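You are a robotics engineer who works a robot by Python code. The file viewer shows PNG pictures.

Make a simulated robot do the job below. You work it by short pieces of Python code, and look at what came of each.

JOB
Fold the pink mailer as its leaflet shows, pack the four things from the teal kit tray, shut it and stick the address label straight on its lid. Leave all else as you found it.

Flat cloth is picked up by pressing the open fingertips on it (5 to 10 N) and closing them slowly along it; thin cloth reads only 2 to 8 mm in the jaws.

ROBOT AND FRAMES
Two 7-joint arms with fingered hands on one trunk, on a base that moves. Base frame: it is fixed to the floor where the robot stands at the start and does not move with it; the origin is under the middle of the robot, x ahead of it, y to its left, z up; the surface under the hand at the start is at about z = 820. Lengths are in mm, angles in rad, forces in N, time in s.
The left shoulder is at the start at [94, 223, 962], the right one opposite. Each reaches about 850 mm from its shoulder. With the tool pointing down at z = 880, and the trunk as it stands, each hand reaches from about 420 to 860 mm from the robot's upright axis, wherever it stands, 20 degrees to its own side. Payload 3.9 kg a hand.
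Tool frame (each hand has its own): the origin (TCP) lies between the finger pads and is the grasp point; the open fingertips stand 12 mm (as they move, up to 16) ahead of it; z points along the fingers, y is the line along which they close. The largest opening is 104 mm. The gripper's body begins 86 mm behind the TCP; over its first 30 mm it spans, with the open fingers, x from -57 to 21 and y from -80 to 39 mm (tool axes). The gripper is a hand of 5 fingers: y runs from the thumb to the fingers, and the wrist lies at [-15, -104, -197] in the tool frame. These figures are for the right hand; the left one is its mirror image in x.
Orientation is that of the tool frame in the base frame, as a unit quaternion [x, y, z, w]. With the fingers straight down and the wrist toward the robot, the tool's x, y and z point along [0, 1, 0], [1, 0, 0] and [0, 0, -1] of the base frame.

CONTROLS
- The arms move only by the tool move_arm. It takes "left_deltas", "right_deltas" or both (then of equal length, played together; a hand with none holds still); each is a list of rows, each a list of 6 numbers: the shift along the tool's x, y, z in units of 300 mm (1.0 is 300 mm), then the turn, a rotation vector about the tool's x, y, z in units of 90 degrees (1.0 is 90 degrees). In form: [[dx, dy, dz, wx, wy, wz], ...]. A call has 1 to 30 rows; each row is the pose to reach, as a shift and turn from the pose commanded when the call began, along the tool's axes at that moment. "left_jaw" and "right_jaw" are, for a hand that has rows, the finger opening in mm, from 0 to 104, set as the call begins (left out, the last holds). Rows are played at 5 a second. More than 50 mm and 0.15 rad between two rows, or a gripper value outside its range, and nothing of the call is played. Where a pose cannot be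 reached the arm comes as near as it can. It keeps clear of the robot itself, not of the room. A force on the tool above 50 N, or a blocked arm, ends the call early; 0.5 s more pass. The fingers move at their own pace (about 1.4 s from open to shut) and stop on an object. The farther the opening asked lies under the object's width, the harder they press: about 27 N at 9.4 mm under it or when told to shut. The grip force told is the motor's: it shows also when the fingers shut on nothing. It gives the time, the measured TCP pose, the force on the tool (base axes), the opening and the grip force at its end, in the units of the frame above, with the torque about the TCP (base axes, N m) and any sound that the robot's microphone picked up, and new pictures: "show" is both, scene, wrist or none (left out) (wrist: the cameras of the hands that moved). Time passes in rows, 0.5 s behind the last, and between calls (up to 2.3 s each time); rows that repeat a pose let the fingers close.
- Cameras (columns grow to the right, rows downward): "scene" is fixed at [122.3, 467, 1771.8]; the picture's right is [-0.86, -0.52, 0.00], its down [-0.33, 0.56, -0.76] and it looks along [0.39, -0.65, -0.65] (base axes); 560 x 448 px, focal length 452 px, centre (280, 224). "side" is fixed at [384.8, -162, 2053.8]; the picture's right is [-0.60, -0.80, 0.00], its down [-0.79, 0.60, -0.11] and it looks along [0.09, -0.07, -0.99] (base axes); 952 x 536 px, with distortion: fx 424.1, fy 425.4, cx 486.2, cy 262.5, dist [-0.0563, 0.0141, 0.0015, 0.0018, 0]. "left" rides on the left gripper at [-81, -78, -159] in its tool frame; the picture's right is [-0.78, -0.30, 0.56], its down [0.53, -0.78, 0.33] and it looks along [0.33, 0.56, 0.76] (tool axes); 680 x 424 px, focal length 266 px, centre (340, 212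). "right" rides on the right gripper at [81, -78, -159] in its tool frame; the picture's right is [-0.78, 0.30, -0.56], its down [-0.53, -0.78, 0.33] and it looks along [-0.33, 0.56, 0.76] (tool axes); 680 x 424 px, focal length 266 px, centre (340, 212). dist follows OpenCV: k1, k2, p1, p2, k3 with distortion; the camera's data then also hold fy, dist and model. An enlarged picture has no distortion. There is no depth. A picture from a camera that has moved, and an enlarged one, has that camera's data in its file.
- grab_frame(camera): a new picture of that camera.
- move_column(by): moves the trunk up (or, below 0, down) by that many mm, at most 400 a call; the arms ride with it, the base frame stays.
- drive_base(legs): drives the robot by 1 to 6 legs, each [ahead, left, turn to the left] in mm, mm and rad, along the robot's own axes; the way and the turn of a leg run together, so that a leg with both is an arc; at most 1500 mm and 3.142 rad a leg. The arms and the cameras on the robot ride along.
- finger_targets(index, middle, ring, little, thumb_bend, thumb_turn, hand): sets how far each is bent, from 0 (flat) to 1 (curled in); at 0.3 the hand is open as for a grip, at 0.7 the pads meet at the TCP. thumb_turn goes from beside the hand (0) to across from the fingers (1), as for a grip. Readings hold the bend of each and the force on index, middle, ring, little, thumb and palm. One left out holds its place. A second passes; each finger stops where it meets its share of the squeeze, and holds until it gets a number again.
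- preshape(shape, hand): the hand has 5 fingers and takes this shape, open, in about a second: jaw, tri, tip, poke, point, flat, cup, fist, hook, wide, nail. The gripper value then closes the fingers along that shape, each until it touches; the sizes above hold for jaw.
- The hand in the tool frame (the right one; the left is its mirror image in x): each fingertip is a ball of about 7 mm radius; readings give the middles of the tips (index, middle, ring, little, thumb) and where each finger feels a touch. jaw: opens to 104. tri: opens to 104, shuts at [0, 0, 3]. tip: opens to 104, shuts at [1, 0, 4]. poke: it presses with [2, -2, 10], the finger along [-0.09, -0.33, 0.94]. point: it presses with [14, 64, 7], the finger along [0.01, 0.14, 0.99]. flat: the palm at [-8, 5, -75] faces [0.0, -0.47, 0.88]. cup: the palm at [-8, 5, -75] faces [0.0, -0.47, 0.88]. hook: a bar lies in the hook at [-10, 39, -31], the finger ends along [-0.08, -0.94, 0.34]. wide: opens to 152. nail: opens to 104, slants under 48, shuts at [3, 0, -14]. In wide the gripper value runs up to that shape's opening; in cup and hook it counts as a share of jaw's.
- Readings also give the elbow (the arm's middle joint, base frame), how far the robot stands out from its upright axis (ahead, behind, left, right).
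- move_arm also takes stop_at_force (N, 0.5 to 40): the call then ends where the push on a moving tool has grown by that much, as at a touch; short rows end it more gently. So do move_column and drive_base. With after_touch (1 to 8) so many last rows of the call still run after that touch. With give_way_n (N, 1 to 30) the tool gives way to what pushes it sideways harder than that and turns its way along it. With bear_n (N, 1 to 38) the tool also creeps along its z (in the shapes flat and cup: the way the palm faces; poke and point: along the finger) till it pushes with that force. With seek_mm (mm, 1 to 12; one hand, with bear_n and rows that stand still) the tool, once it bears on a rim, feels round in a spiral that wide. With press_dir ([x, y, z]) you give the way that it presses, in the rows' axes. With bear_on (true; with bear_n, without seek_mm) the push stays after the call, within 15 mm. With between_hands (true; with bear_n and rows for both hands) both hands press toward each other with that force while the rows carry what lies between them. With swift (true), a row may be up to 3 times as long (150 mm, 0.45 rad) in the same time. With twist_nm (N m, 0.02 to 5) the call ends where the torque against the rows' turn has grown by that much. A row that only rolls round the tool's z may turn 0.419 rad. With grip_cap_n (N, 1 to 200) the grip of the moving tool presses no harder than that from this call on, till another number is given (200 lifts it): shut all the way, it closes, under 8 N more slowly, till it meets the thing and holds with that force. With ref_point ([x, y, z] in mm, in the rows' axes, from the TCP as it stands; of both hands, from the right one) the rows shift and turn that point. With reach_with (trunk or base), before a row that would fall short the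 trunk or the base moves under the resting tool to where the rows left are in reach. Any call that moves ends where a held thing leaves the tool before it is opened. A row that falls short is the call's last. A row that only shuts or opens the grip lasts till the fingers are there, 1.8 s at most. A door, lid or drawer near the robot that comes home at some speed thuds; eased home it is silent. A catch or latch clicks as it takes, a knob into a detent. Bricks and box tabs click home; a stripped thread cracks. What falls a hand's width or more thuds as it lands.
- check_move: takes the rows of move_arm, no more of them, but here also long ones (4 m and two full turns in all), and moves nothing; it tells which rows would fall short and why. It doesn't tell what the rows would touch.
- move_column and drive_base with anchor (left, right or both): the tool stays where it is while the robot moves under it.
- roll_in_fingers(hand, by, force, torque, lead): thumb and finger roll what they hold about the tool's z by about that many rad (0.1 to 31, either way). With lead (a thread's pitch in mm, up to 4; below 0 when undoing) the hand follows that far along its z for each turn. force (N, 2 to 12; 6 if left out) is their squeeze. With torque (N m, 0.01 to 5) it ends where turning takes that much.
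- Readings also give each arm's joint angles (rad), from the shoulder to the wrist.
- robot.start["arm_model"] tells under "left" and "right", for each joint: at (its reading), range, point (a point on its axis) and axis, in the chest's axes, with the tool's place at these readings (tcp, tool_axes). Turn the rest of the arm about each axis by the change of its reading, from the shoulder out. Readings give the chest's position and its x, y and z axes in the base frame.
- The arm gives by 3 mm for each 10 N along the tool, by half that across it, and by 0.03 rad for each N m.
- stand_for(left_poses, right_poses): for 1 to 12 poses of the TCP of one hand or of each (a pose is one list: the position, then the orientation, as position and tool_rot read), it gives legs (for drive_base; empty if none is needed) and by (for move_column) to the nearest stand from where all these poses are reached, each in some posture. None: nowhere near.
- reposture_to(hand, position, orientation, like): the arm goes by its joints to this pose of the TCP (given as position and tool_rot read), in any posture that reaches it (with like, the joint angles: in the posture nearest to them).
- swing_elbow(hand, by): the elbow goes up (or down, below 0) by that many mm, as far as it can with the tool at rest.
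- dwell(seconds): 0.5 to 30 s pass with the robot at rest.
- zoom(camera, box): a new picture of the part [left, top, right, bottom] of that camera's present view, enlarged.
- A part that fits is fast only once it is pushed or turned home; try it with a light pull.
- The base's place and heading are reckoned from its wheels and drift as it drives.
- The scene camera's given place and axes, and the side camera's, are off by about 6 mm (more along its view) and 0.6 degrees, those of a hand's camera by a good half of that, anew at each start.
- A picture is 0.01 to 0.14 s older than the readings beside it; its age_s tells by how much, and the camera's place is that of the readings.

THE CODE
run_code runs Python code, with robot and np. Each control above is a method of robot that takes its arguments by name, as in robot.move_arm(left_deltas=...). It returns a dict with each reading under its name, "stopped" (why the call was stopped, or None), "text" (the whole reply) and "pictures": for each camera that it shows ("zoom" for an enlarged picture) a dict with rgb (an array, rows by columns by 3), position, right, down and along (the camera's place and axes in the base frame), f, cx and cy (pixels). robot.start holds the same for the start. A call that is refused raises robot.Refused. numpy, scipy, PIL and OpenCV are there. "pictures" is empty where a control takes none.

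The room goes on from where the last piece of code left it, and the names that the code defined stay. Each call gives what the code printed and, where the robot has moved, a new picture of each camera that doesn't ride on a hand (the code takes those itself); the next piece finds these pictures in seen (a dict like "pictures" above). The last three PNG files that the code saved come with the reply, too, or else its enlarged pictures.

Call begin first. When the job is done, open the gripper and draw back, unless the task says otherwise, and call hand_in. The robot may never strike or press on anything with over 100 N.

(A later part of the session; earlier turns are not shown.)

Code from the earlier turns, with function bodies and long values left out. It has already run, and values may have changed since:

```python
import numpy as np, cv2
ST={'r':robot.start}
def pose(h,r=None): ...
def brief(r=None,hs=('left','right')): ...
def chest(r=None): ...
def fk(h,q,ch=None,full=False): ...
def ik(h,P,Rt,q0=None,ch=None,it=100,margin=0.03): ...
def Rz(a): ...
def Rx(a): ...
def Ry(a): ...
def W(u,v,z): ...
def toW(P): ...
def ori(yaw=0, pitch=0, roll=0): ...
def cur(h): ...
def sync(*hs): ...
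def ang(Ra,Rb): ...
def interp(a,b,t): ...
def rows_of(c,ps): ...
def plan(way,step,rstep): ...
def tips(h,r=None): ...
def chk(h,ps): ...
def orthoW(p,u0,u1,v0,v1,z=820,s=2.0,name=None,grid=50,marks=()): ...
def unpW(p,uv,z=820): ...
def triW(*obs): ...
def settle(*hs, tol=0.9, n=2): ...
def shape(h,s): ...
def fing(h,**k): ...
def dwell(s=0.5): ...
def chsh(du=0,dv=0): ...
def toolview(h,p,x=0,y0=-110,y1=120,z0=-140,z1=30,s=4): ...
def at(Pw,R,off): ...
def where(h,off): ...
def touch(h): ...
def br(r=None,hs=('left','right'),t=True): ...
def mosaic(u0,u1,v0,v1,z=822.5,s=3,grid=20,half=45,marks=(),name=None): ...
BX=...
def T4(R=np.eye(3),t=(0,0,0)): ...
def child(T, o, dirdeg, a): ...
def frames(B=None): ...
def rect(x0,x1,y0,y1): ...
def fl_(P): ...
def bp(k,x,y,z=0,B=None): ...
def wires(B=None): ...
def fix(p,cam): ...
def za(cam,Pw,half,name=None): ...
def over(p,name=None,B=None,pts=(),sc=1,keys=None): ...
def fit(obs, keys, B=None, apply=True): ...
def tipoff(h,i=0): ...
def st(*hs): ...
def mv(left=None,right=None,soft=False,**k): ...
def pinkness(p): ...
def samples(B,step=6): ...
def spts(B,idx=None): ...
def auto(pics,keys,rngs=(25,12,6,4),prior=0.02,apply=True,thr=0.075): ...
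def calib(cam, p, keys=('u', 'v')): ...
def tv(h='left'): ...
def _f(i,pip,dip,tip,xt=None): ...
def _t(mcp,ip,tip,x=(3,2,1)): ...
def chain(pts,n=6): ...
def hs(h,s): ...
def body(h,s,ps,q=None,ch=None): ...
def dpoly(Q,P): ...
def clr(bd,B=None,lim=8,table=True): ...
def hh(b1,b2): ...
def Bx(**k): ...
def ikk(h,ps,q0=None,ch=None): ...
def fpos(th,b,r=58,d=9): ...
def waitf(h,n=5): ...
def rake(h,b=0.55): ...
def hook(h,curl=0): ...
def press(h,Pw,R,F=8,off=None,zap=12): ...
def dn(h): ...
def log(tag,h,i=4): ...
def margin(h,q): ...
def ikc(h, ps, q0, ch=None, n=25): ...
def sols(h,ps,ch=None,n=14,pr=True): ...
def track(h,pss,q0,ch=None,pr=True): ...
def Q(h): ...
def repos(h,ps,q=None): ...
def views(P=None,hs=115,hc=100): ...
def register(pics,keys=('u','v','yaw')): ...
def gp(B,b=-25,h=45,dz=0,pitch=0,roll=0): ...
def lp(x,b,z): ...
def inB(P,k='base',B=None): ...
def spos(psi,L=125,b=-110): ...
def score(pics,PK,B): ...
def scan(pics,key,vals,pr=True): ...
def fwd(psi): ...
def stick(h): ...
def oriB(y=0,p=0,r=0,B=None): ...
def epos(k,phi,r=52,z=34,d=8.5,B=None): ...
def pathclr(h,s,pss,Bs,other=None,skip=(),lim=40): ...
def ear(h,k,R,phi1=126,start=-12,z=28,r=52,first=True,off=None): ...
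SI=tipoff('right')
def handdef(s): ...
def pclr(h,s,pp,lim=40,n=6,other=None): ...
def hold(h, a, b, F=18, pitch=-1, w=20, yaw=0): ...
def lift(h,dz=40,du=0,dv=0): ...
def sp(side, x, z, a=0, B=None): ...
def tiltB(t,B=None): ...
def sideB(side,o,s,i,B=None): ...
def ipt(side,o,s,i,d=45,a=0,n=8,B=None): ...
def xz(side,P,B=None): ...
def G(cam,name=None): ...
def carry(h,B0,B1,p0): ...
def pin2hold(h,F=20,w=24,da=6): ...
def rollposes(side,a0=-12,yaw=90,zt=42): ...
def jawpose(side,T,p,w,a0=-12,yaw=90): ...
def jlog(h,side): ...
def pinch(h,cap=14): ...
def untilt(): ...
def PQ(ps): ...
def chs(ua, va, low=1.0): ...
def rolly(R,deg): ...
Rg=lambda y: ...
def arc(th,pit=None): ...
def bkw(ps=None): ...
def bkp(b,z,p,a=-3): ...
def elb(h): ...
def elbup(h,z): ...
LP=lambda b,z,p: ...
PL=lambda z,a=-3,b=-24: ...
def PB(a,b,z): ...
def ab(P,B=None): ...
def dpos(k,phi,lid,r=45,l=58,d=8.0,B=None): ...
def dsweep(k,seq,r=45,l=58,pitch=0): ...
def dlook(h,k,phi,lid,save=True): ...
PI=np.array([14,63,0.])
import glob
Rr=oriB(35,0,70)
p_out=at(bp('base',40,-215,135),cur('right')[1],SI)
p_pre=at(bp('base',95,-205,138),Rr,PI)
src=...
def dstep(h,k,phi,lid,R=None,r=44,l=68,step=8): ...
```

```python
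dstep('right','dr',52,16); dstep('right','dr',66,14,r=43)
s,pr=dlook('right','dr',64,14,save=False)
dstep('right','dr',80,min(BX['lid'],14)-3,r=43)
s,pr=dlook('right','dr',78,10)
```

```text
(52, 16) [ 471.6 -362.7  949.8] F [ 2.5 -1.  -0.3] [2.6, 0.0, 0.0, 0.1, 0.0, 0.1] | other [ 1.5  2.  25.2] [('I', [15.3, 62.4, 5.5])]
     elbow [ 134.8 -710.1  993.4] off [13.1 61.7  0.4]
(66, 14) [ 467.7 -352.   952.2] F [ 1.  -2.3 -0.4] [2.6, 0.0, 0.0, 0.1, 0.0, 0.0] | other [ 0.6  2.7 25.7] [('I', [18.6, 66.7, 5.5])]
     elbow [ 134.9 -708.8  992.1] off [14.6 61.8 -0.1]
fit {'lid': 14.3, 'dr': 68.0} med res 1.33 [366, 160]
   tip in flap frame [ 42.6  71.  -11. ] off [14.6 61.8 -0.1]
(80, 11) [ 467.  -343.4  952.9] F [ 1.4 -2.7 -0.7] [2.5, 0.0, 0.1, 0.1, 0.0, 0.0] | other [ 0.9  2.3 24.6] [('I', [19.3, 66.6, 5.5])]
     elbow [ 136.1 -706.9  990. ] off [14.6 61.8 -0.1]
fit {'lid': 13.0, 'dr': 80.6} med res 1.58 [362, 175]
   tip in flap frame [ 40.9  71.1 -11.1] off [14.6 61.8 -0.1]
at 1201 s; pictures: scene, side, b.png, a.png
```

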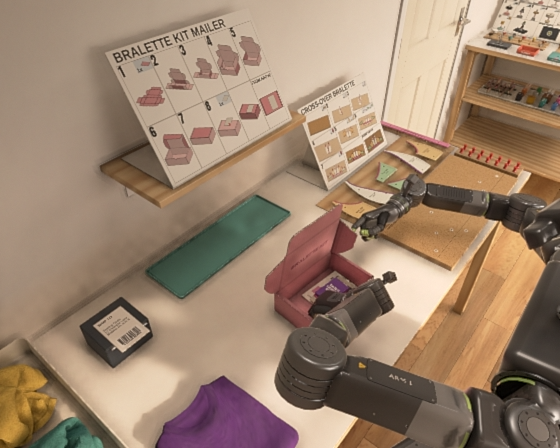

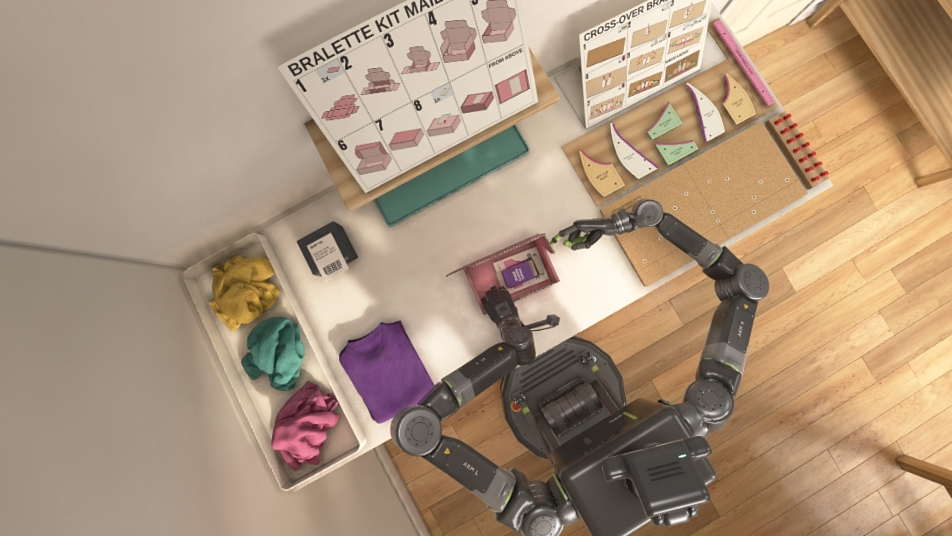

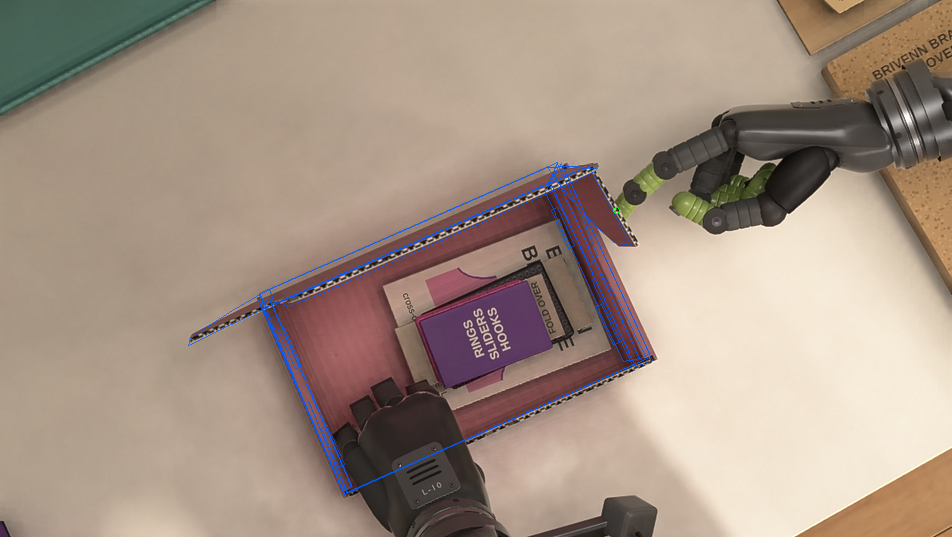

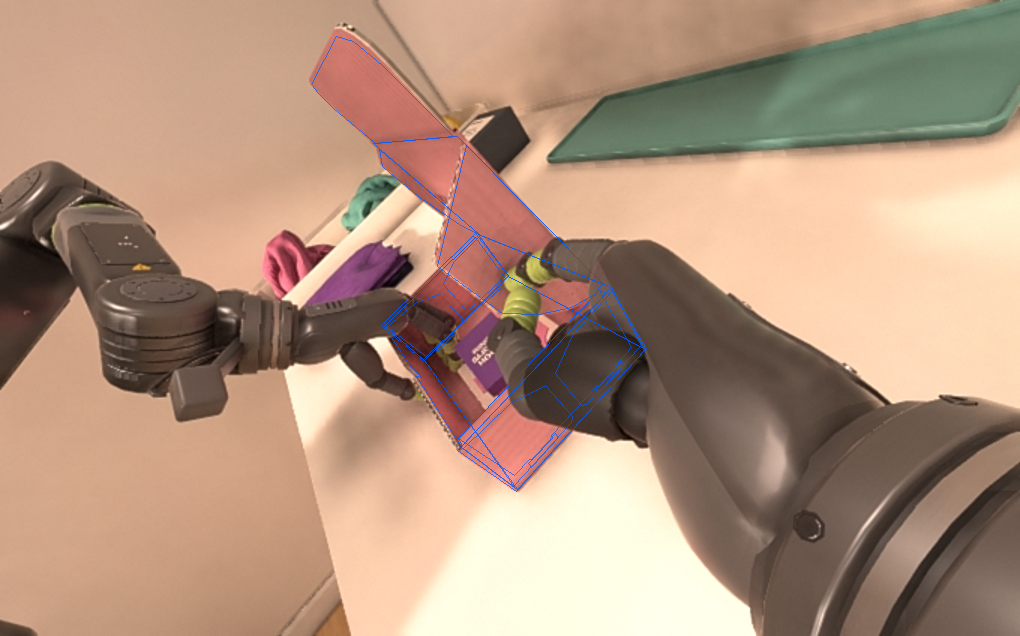

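```python
dstep('right','dr',95,8,r=43,R=oriB(30,0,70)); dstep('right','dr',107,4,r=43,R=oriB(25,0,70))
s,pr=dlook('right','dr',106,5,save=False)
dstep('right','dr',118,BX['lid']-4,r=43,R=oriB(20,0,70))
s,pr=dlook('right','dr',116,0)
```

```text
(95, 8) [ 468.6 -332.6  956.8] F [ 0.1 -1.7  0.1] [1.6, 0.0, 0.1, 0.1, 0.0, 0.1] | other [ 1.   2.1 25.2] [('I', [18.8, 67.7, 5.6])]
     elbow [ 125.  -710.5  989.6] off [14.  61.9 -0.6]
(107, 4) [ 475.5 -323.4  955.8] F [-0.2 -2.1 -0.5] [2.1, 0.1, 0.0, 0.0, 0.0, 0.0] | other [ 1.2  1.7 25.9] [('I', [17.9, 67.0, 5.1])]
     elbow [ 123.6 -717.5  989.7] off [12.8 62.5 -0.4]
fit {'lid': 6.2, 'dr': 110.5} med res 1.30 [338, 184]
   tip in flap frame [ 38.4  68.7 -11. ] off [12.8 62.5 -0.4]
(118, 2.2342549837347976) [ 478.  -316.1  961. ] F [-0.9 -1.7 -0.3] [2.0, 0.1, 0.1, 0.0, 0.0, 0.0] | other [ 1.7  2.6 24.8] [('I', [18.5, 67.6, 4.5])]
     elbow [ 117.8 -724.   997.7] off [14.9 62.1 -0.4]
fit {'lid': 3.4, 'dr': 120.6} med res 1.35 [350, 207]
   tip in flap frame [ 41.   71.8 -12. ] off [14.9 62.1 -0.4]
at 1205 s; pictures: scene, side, b.png, a.png
```

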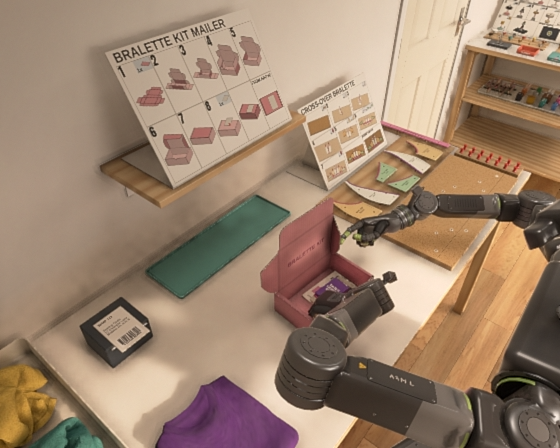

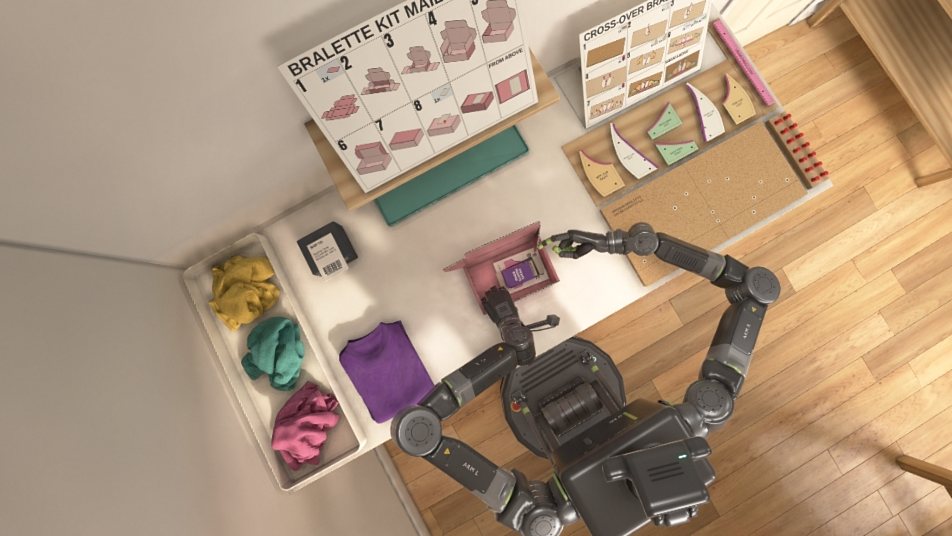

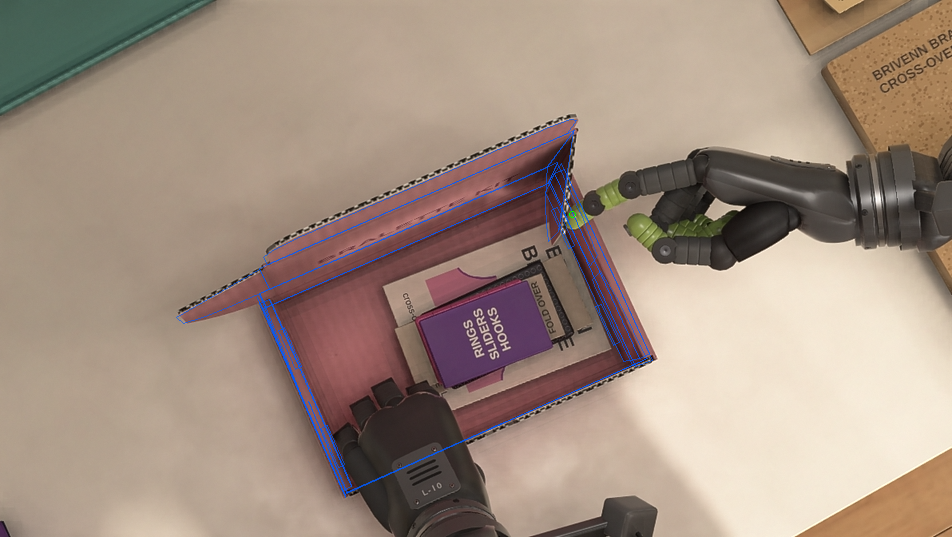

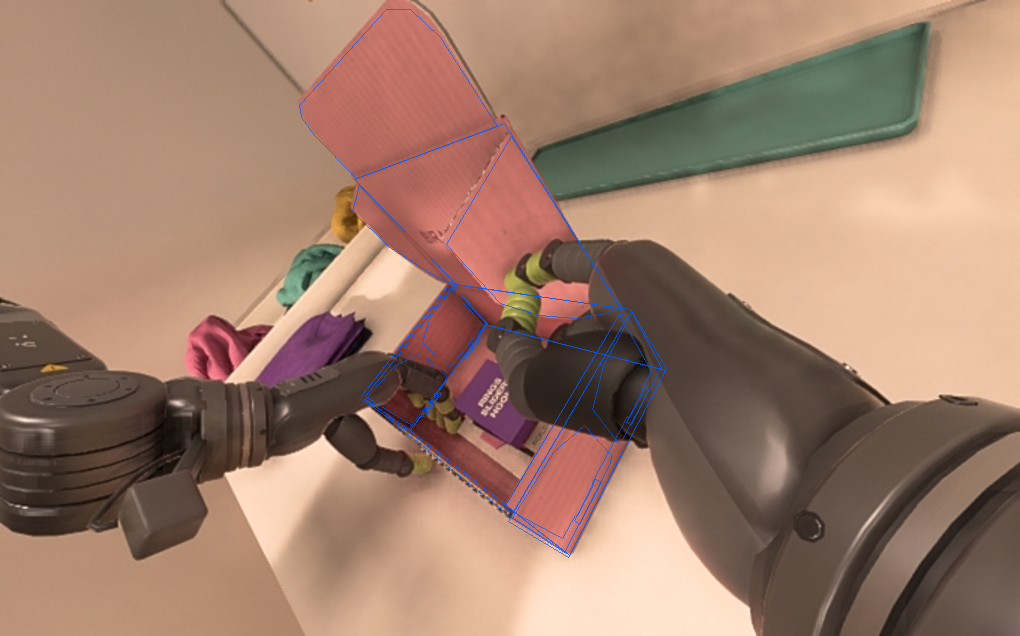

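```python
dwell(2)
dstep('right','dr',100,3,r=44); dstep('right','dr',65,3,r=46)
dwell(1.5)
s,pr=dlook('right','dr',90,3)
```

```text
(100, 3) [ 472.2 -326.3  960.8] F [-0.6 -0.8  0.2] [0.9, 0.0, 0.0, 0.0, 0.1, 0.1] | other [ 2.   1.7 25.1] [('I', [18.7, 68.7, 5.3])]
     elbow [ 109.3 -728.9 1007.7] off [14.9 62.1 -0.4]
(65, 3) [ 477.2 -355.3  959.6] F [ 0.1 -0.   0.2] [0.0, 0.0, 0.0, 0.0, 0.0, 0.0] | other [ 2.6  1.1 24.3] []
     elbow [ 101.  -731.6 1004.9] off [14.9 62.1 -0.4]
fit {'lid': 3.8, 'dr': 86.9} med res 1.34 [349, 248]
   tip in flap frame [ 39.4  70.6 -26.4] off [14.9 62.1 -0.4]
at 1211 s; pictures: scene, side, b.png, a.png
```

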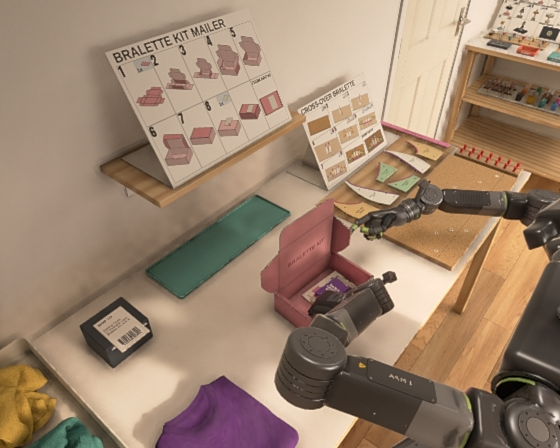

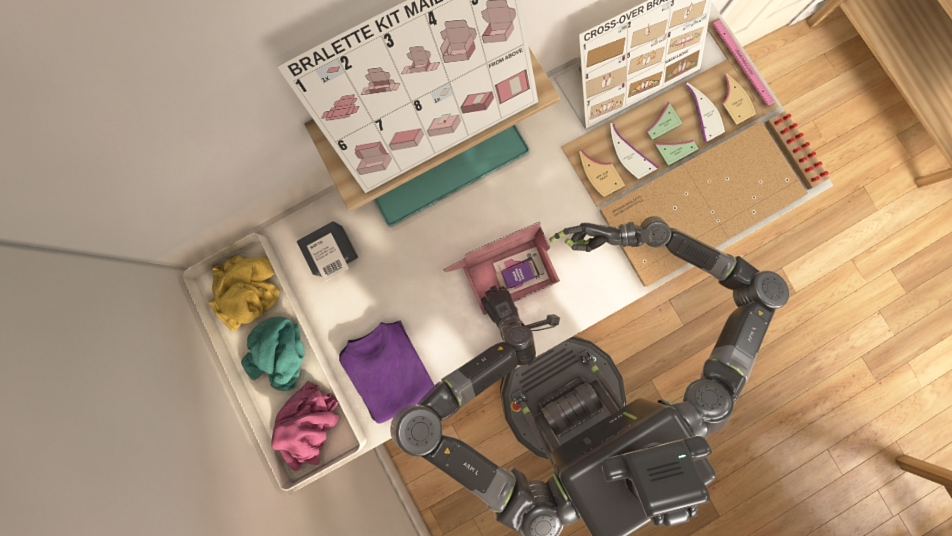

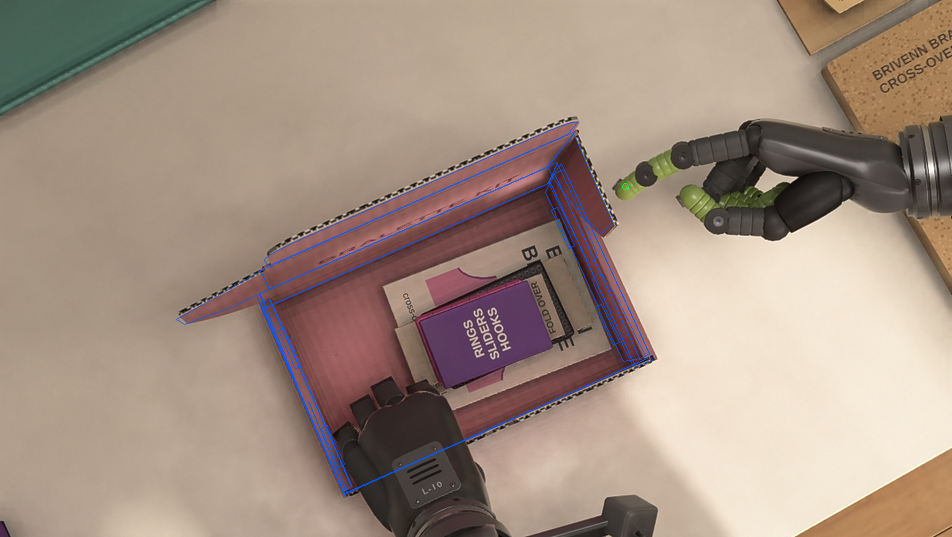

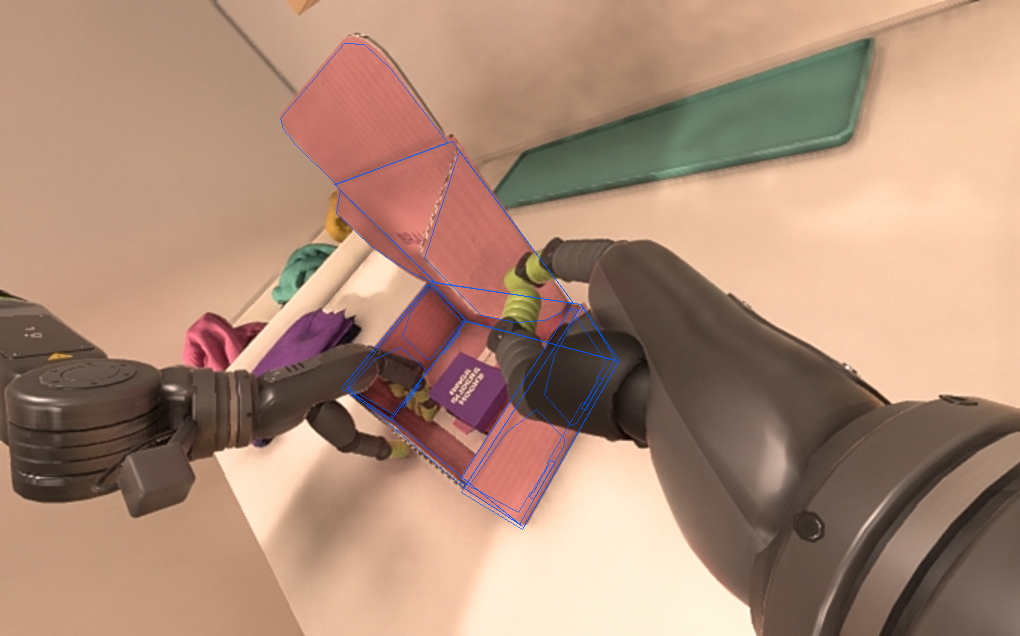

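```python
dstep('right','dr',100,3,r=44); dstep('right','dr',116,2,r=44); dstep('right','dr',127,0,r=44)
s,pr=dlook('right','dr',127,1,save=False)
dwell(1.5)
dstep('right','dr',105,2,r=44); dstep('right','dr',68,3,r=46)
dwell(1.5)
s,pr=dlook('right','dr',92,3)
```

```text
(100, 3) [ 476.5 -325.1  958.7] F [-0.2 -1.4  0.3] [1.3, 0.0, 0.1, 0.0, 0.0, 0.0] | other [ 3.   1.  24.8] [('I', [19.0, 69.0, 4.9])]
     elbow [ 110.9 -724.7 1001.8] off [14.2 63.7  0.7]
(116, 2) [ 477.6 -316.7  959.7] F [-0.1 -1.3 -0.1] [1.5, 0.1, 0.0, 0.0, 0.0, 0.0] | other [ 2.1  1.5 24.9] [('I', [17.9, 68.1, 4.5])]
     elbow [ 117.7 -720.5 1001.4] off [13.3 61.9  0.2]
(127, 0) [ 483.1 -308.   960. ] F [-0.8 -2.4  0. ] [2.1, 0.1, 0.0, 0.1, 0.1, 0.0] | other [ 1.6  1.2 25.4] [('I', [18.9, 67.7, 6.4])]
     elbow [ 124.9 -717.6  997.7] off [13.2 62.7  0.4]
fit {'lid': 2.9, 'dr': 133.2} med res 1.42 [363, 187]
   tip in flap frame [ 40.7  70.4 -11.8] off [13.2 62.7  0.4]
(105, 2) [ 477.  -323.6  961. ] F [-0.4 -0.3  0.1] [0.5, 0.1, 0.0, 0.0, 0.0, 0.0] | other [ 2.1  1.3 25. ] [('I', [18.1, 69.3, 4.9])]
     elbow [ 115.2 -721.8 1001.7] off [12.9 62.9 -0.8]
(68, 3) [ 477.  -352.4  959.1] F [ 0.  -0.4  0.2] [0.0, 0.0, 0.1, 0.0, 0.0, 0.0] | other [ 1.5  2.3 25.9] []
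     elbow [ 101.5 -732.2  998.9] off [14.1 62.9 -0.5]
fit {'lid': 3.9, 'dr': 97.3} med res 1.42 [344, 258]
   tip in flap frame [ 34.7  70.1 -30.2] off [14.1 62.9 -0.5]
at 1220 s; pictures: scene, side, b.png, a.png
```

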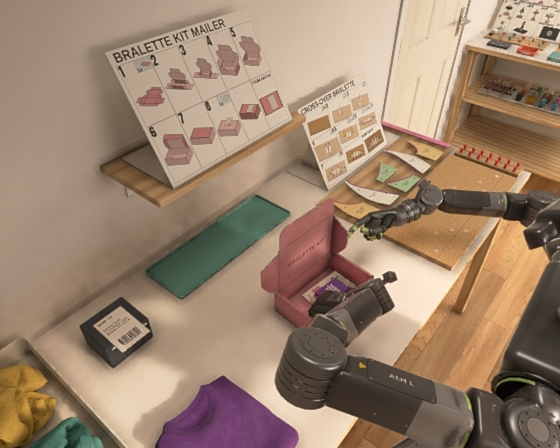

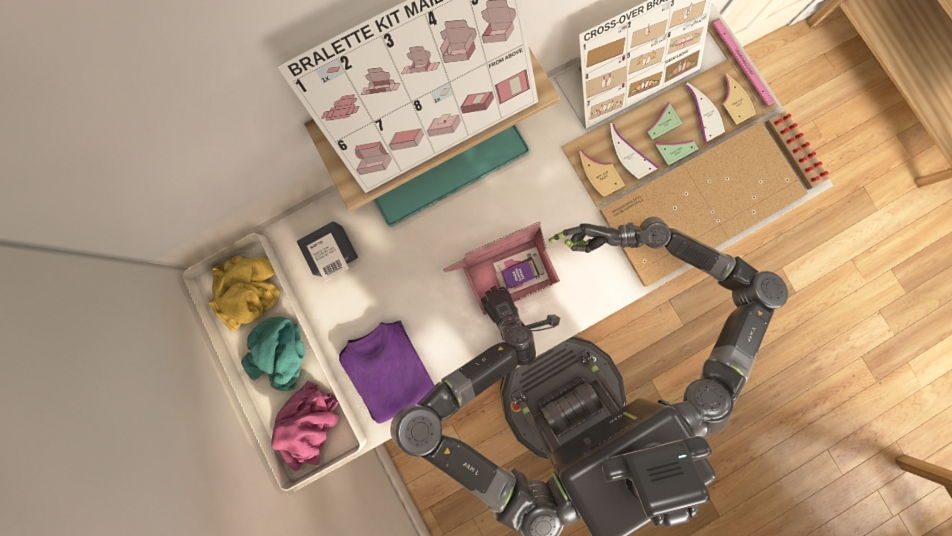

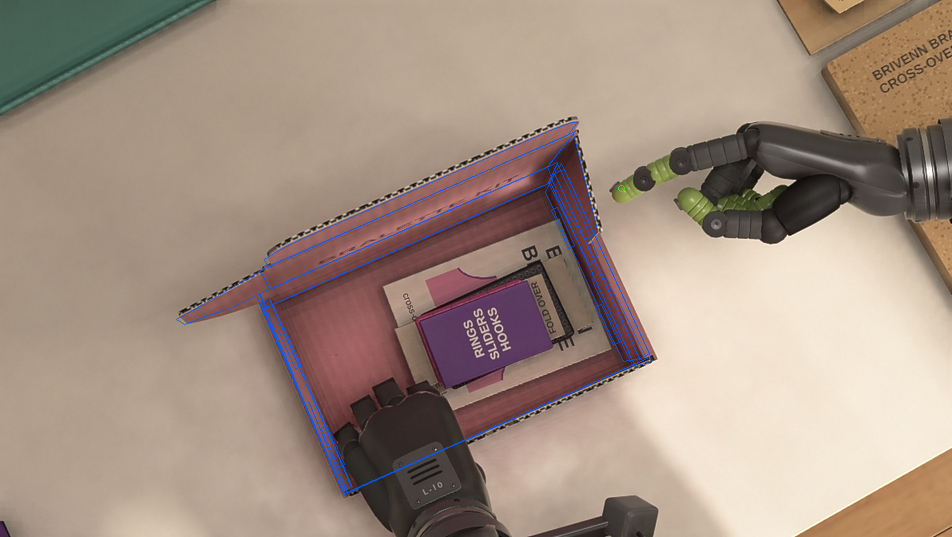

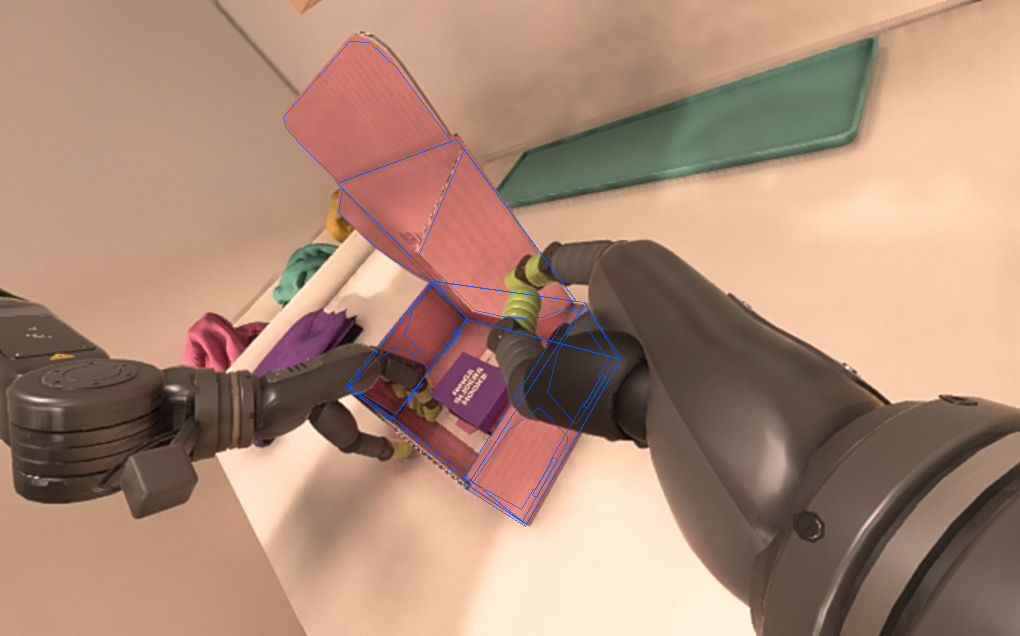

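```python
Rk=oriB(80,0)
def ipos(k,phi,r=44,l=102,d=9,lid=None):
    B=dict(BX); B[k]=phi
    if lid is not None: B['lid']=lid
    return bp(k,r,(l if k=='dr' else -l),d,B),B
PIr=np.array([12.6,62,0.])
for yw in (70,80,90):
    Rk=oriB(yw,0); print(yw)
    for phi,l,d in ((97,140,13),(97,102,13),(85,102,8.5),(70,102,8.5)):
        P_,B_=ipos('dr',phi,l=l,d=d); print('  ',phi,ab(P_),clr(body('right','point',at(P_,Rk,PIr)),B_,lim=14)[:5])
```

```text
70
   97 [ 29.1 -84.7 207.4] []
   97 [ 30.1 -84.7 169.4] [(-0.3, 'dr', 'I'), (11.4, 'dr', 'M'), (13.1, 'dr', 'T')]
   85 [ 27.6 -98.4 169.3] [(-3.7, 'dr', 'I')]
   70 [  27.9 -110.1  169.3] [(-3.1, 'dr', 'I'), (13.9, 'dr', 'T')]
80
   97 [ 29.1 -84.7 207.4] [(12.9, 'tk', 'R')]
   97 [ 30.1 -84.7 169.4] [(-0.5, 'dr', 'I'), (7.7, 'dr', 'M'), (7.8, 'dr', 'R'), (8.2, 'lid', 'R'), (11.1, 'lid', 'L')]
   85 [ 27.6 -98.4 169.3] [(-4.2, 'dr', 'I')]
   70 [  27.9 -110.1  169.3] [(-3.6, 'dr', 'I')]
90
   97 [ 29.1 -84.7 207.4] [(5.3, 'tk', 'R'), (10.5, 'tk', 'L')]
   97 [ 30.1 -84.7 169.4] [(-0.5, 'dr', 'I'), (0.4, 'lid', 'R'), (0.6, 'dr', 'R'), (3.2, 'dr', 'M'), (5.6, 'tk', 'R')]
   85 [ 27.6 -98.4 169.3] [(-4.5, 'dr', 'I'), (12.9, 'dr', 'M'), (13.8, 'dr', 'R')]
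   70 [  27.9 -110.1  169.3] [(-4.1, 'dr', 'I')]
at 1220 s; pictures: none, as the robot has not moved
```

```python
Rk=oriB(62,-10)
pA=at(bp('base',30,-190,190),cur('right')[1],PIr)
pB=at(bp('base',25,-170,225),Rk,PIr)
pC=at(ipos('dr',97,l=142,d=15)[0],Rk,PIr); pD=at(ipos('dr',97,l=102,d=15)[0],Rk,PIr)
m=pclr('right','point',[pA,pB,pC,pD],other=body('left','jaw26',cur('left')))
chk('right',[pA,pB,pC,pD])
assert m>2
mv(right=[pA,pB,pC],step=30,rstep=0.14); st('right'); print(elb('right'))
mv(right=pD,step=10); st('right'); log('in','right',0)
s,pr=dlook('right','dr',97,4)
```

```text
right clear [(20.6, 'dr', 'I'), (157.0, 'T', 'cam'), (99,), (186.5, 'I', 'cam'), (17.7, 'tk', 'R'), (148.4, 'T', 'cam'), (4.7, 'dr', 'I'), (135.1, 'I', 'palm')]
every row is in reach
right fingertips at the last pose, as now bent (base frame): [[432.0, -366.0, 991.0], [412.0, -426.0, 1060.0], [422.0, -438.0, 1064.0], [431.0, -445.0, 1069.0], [411.0, -384.0, 1023.0]]
R [ 453.8 -364.  1043. ] F [ 1.1 -0.1  0.1] w 0.0 ff [0.1, 0.0, 0.0, 0.0, 0.0, 0.0] err [1.  0.  1.4] 
[ 242.3 -624.2 1117.1]
R [ 453.  -367.7 1002.8] F [-0.8  0.2  0.2] w 0.0 ff [0.0, 0.0, 0.0, 0.0, 0.0, 0.0] err [-0.8 -3.5  1.2] 
in [ 479.1 -303.1  991.3] F [ 0.2 -0.3  0.2] [0.1, 0.1, 0.0, 0.1, 0.0, 0.0] | other [ 0.4 -0.2 25.1] []
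fit {'lid': 3.8, 'dr': 96.1} med res 1.46 [341, 132]
   tip in flap frame [ 42.6 102.3  19.2] off [14.1 62.9 -0.5]
at 1228 s; pictures: scene, side, b.png, a.png
```

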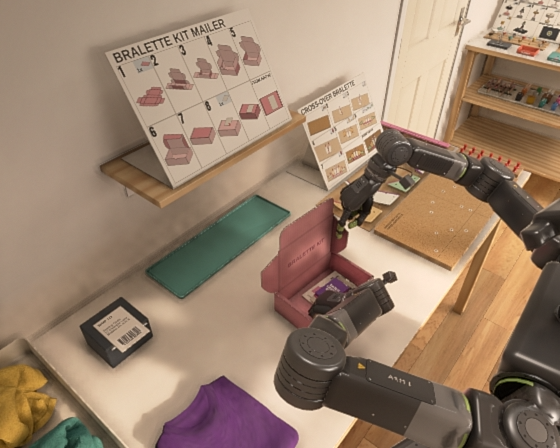

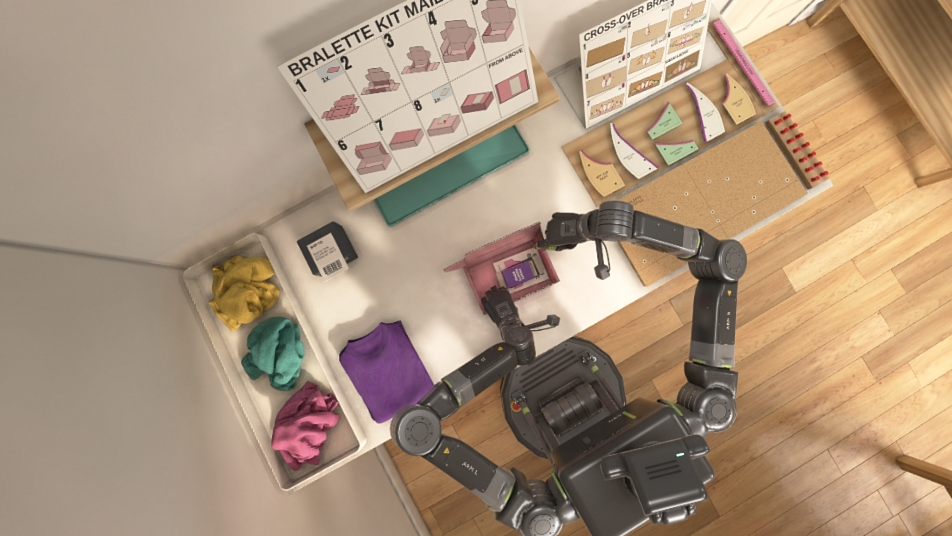

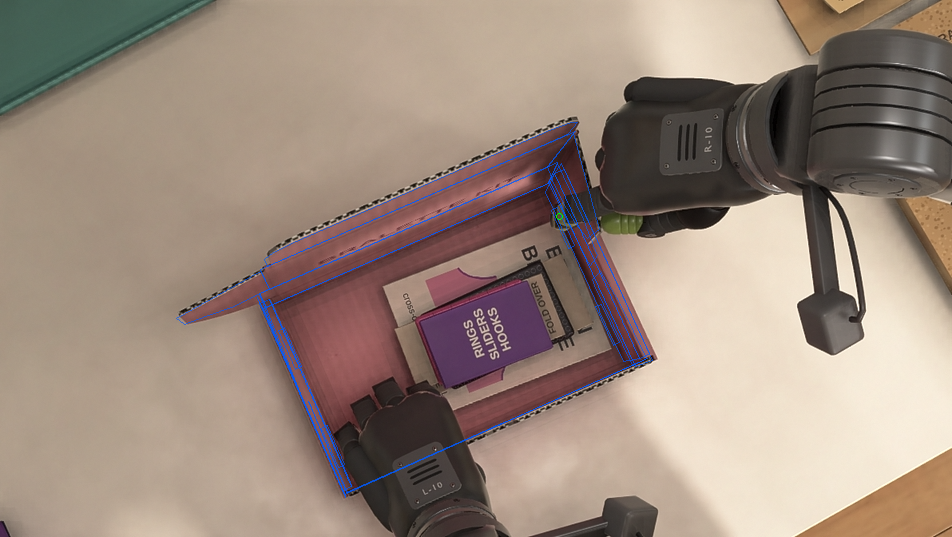

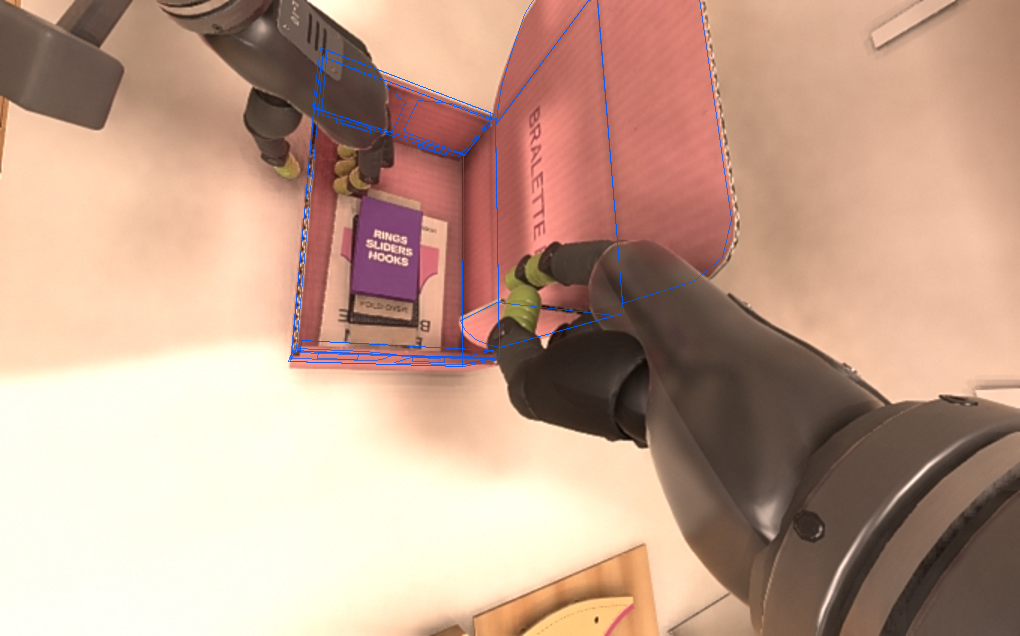

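```python
for phi in (88,78):
    mv(right=at(ipos('dr',phi,l=102,d=9)[0],Rk,PIr),step=5,hold=2,quiet=True); log(phi,'right',0)
s,pr=dlook('right','dr',78,4,save=False)
mv(right=at(ipos('dr',97,l=102,d=15)[0],Rk,PIr),step=6,hold=2,quiet=True); dwell(1)
s,pr=dlook('right','dr',86,4)
```

```text
88 [ 474.5 -317.   989.4] F [-0.4  0.1  0.2] [0.1, 0.1, 0.1, 0.0, 0.0, 0.0] | other [ 2.1  1.3 25.8] []
78 [ 472.8 -324.2  990.3] F [0.4 0.2 0.1] [0.5, 0.0, 0.0, 0.1, 0.0, 0.0] | other [ 2.   0.9 24.3] [('I', [8.2, 55.3, -18.1])]
fit {'lid': 4.4, 'dr': 84.2} med res 1.40 [344, 144]
   tip in flap frame [ 43.1 101.9   6.4] off [13.8 63.  -1.4]
fit {'lid': 4.4, 'dr': 64.9} med res 1.59 [326, 147]
   tip in flap frame [ 30.  100.2  37.2] off [13.5 62.   0.6]
at 1233 s; pictures: scene, side, b.png, a.png
```

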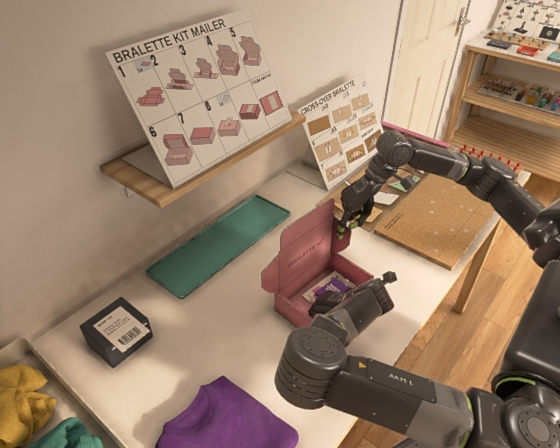

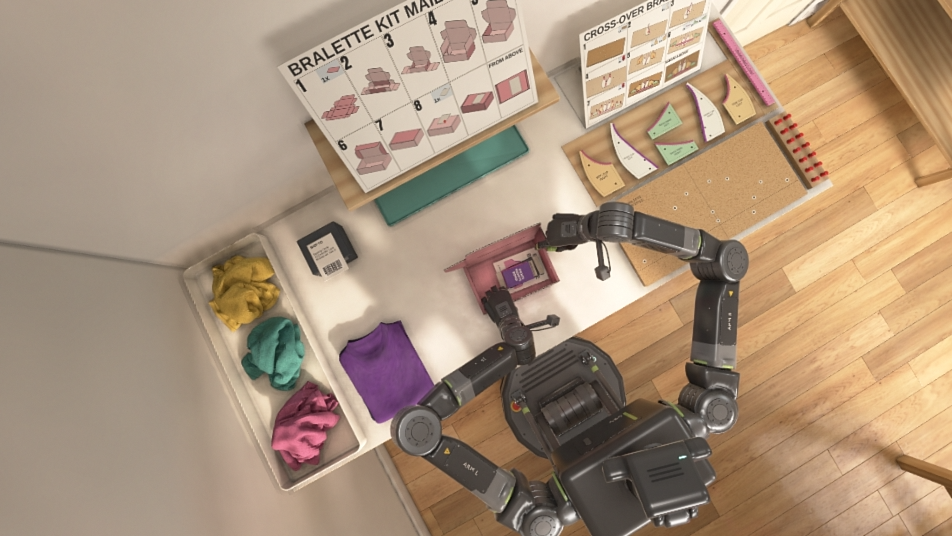

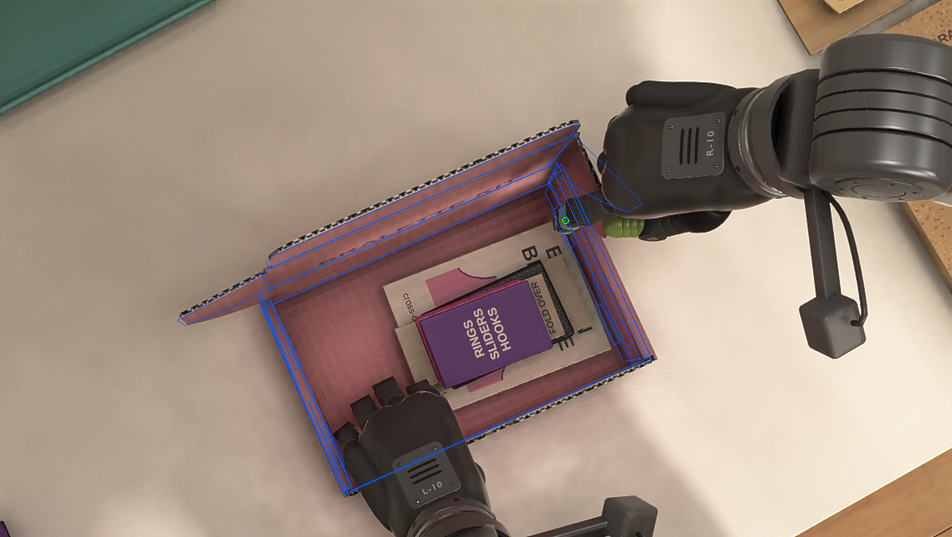

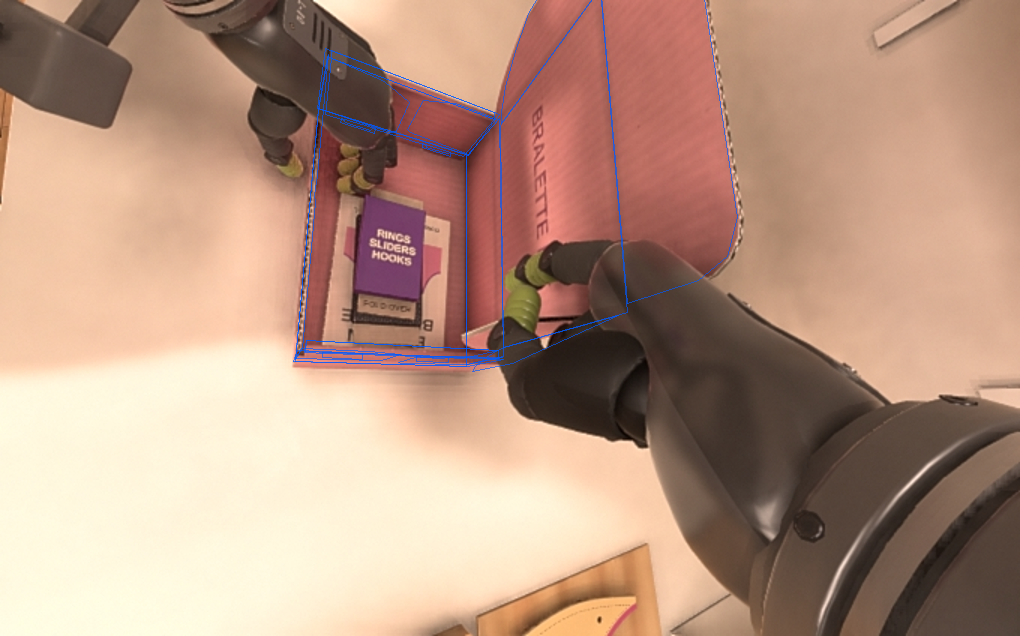

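```python
BX['dr']=84
for phi in (76,68,61):
    mv(right=at(ipos('dr',phi,l=102,d=9)[0],Rk,PIr),step=5,hold=3,quiet=True); log(phi,'right',0)
s,c=views(P=bp('base',30,-80,60),hs=40); BX['dr']=67; over(s,'c.png',pts=tips('right')[:1])
mv(right=at(ipos('dr',92,l=102,d=14)[0],Rk,PIr),step=6,quiet=True)
mv(right=[at(ipos('dr',92,l=142,d=14)[0],Rk,PIr),at(ipos('dr',50,l=142,d=-12,r=50)[0],Rk,PIr)],step=12,quiet=True); st('right')
s,pr=dlook('right','dr',75,4)
```

```text
76 [ 469.9 -325.2  987.4] F [-0.1  0.3  0.2] [0.4, 0.0, 0.0, 0.0, 0.1, 0.0] | other [ 0.2  0.9 25.8] [('I', [8.9, 55.1, -16.8])]
68 [ 469.8 -332.1  988.3] F [0.1 0.5 0.3] [0.7, 0.0, 0.1, 0.1, 0.0, 0.0] | other [ 0.5  0.2 24.5] [('I', [7.9, 55.1, -16.8])]
61 [ 470.5 -336.8  988.1] F [-0.   0.9 -0.2] [0.8, 0.1, 0.1, 0.0, 0.0, 0.0] | other [ 0.5  0.9 25. ] [('I', [7.6, 56.7, -18.5])]
fit {'lid': 4.8, 'dr': 83.1} med res 1.64 [345, 251]
   tip in flap frame [ 34.3 142.  -38.3] off [12.6 61.5  0.2]
at 1242 s; pictures: scene, side, c.png, b.png, a.png
```

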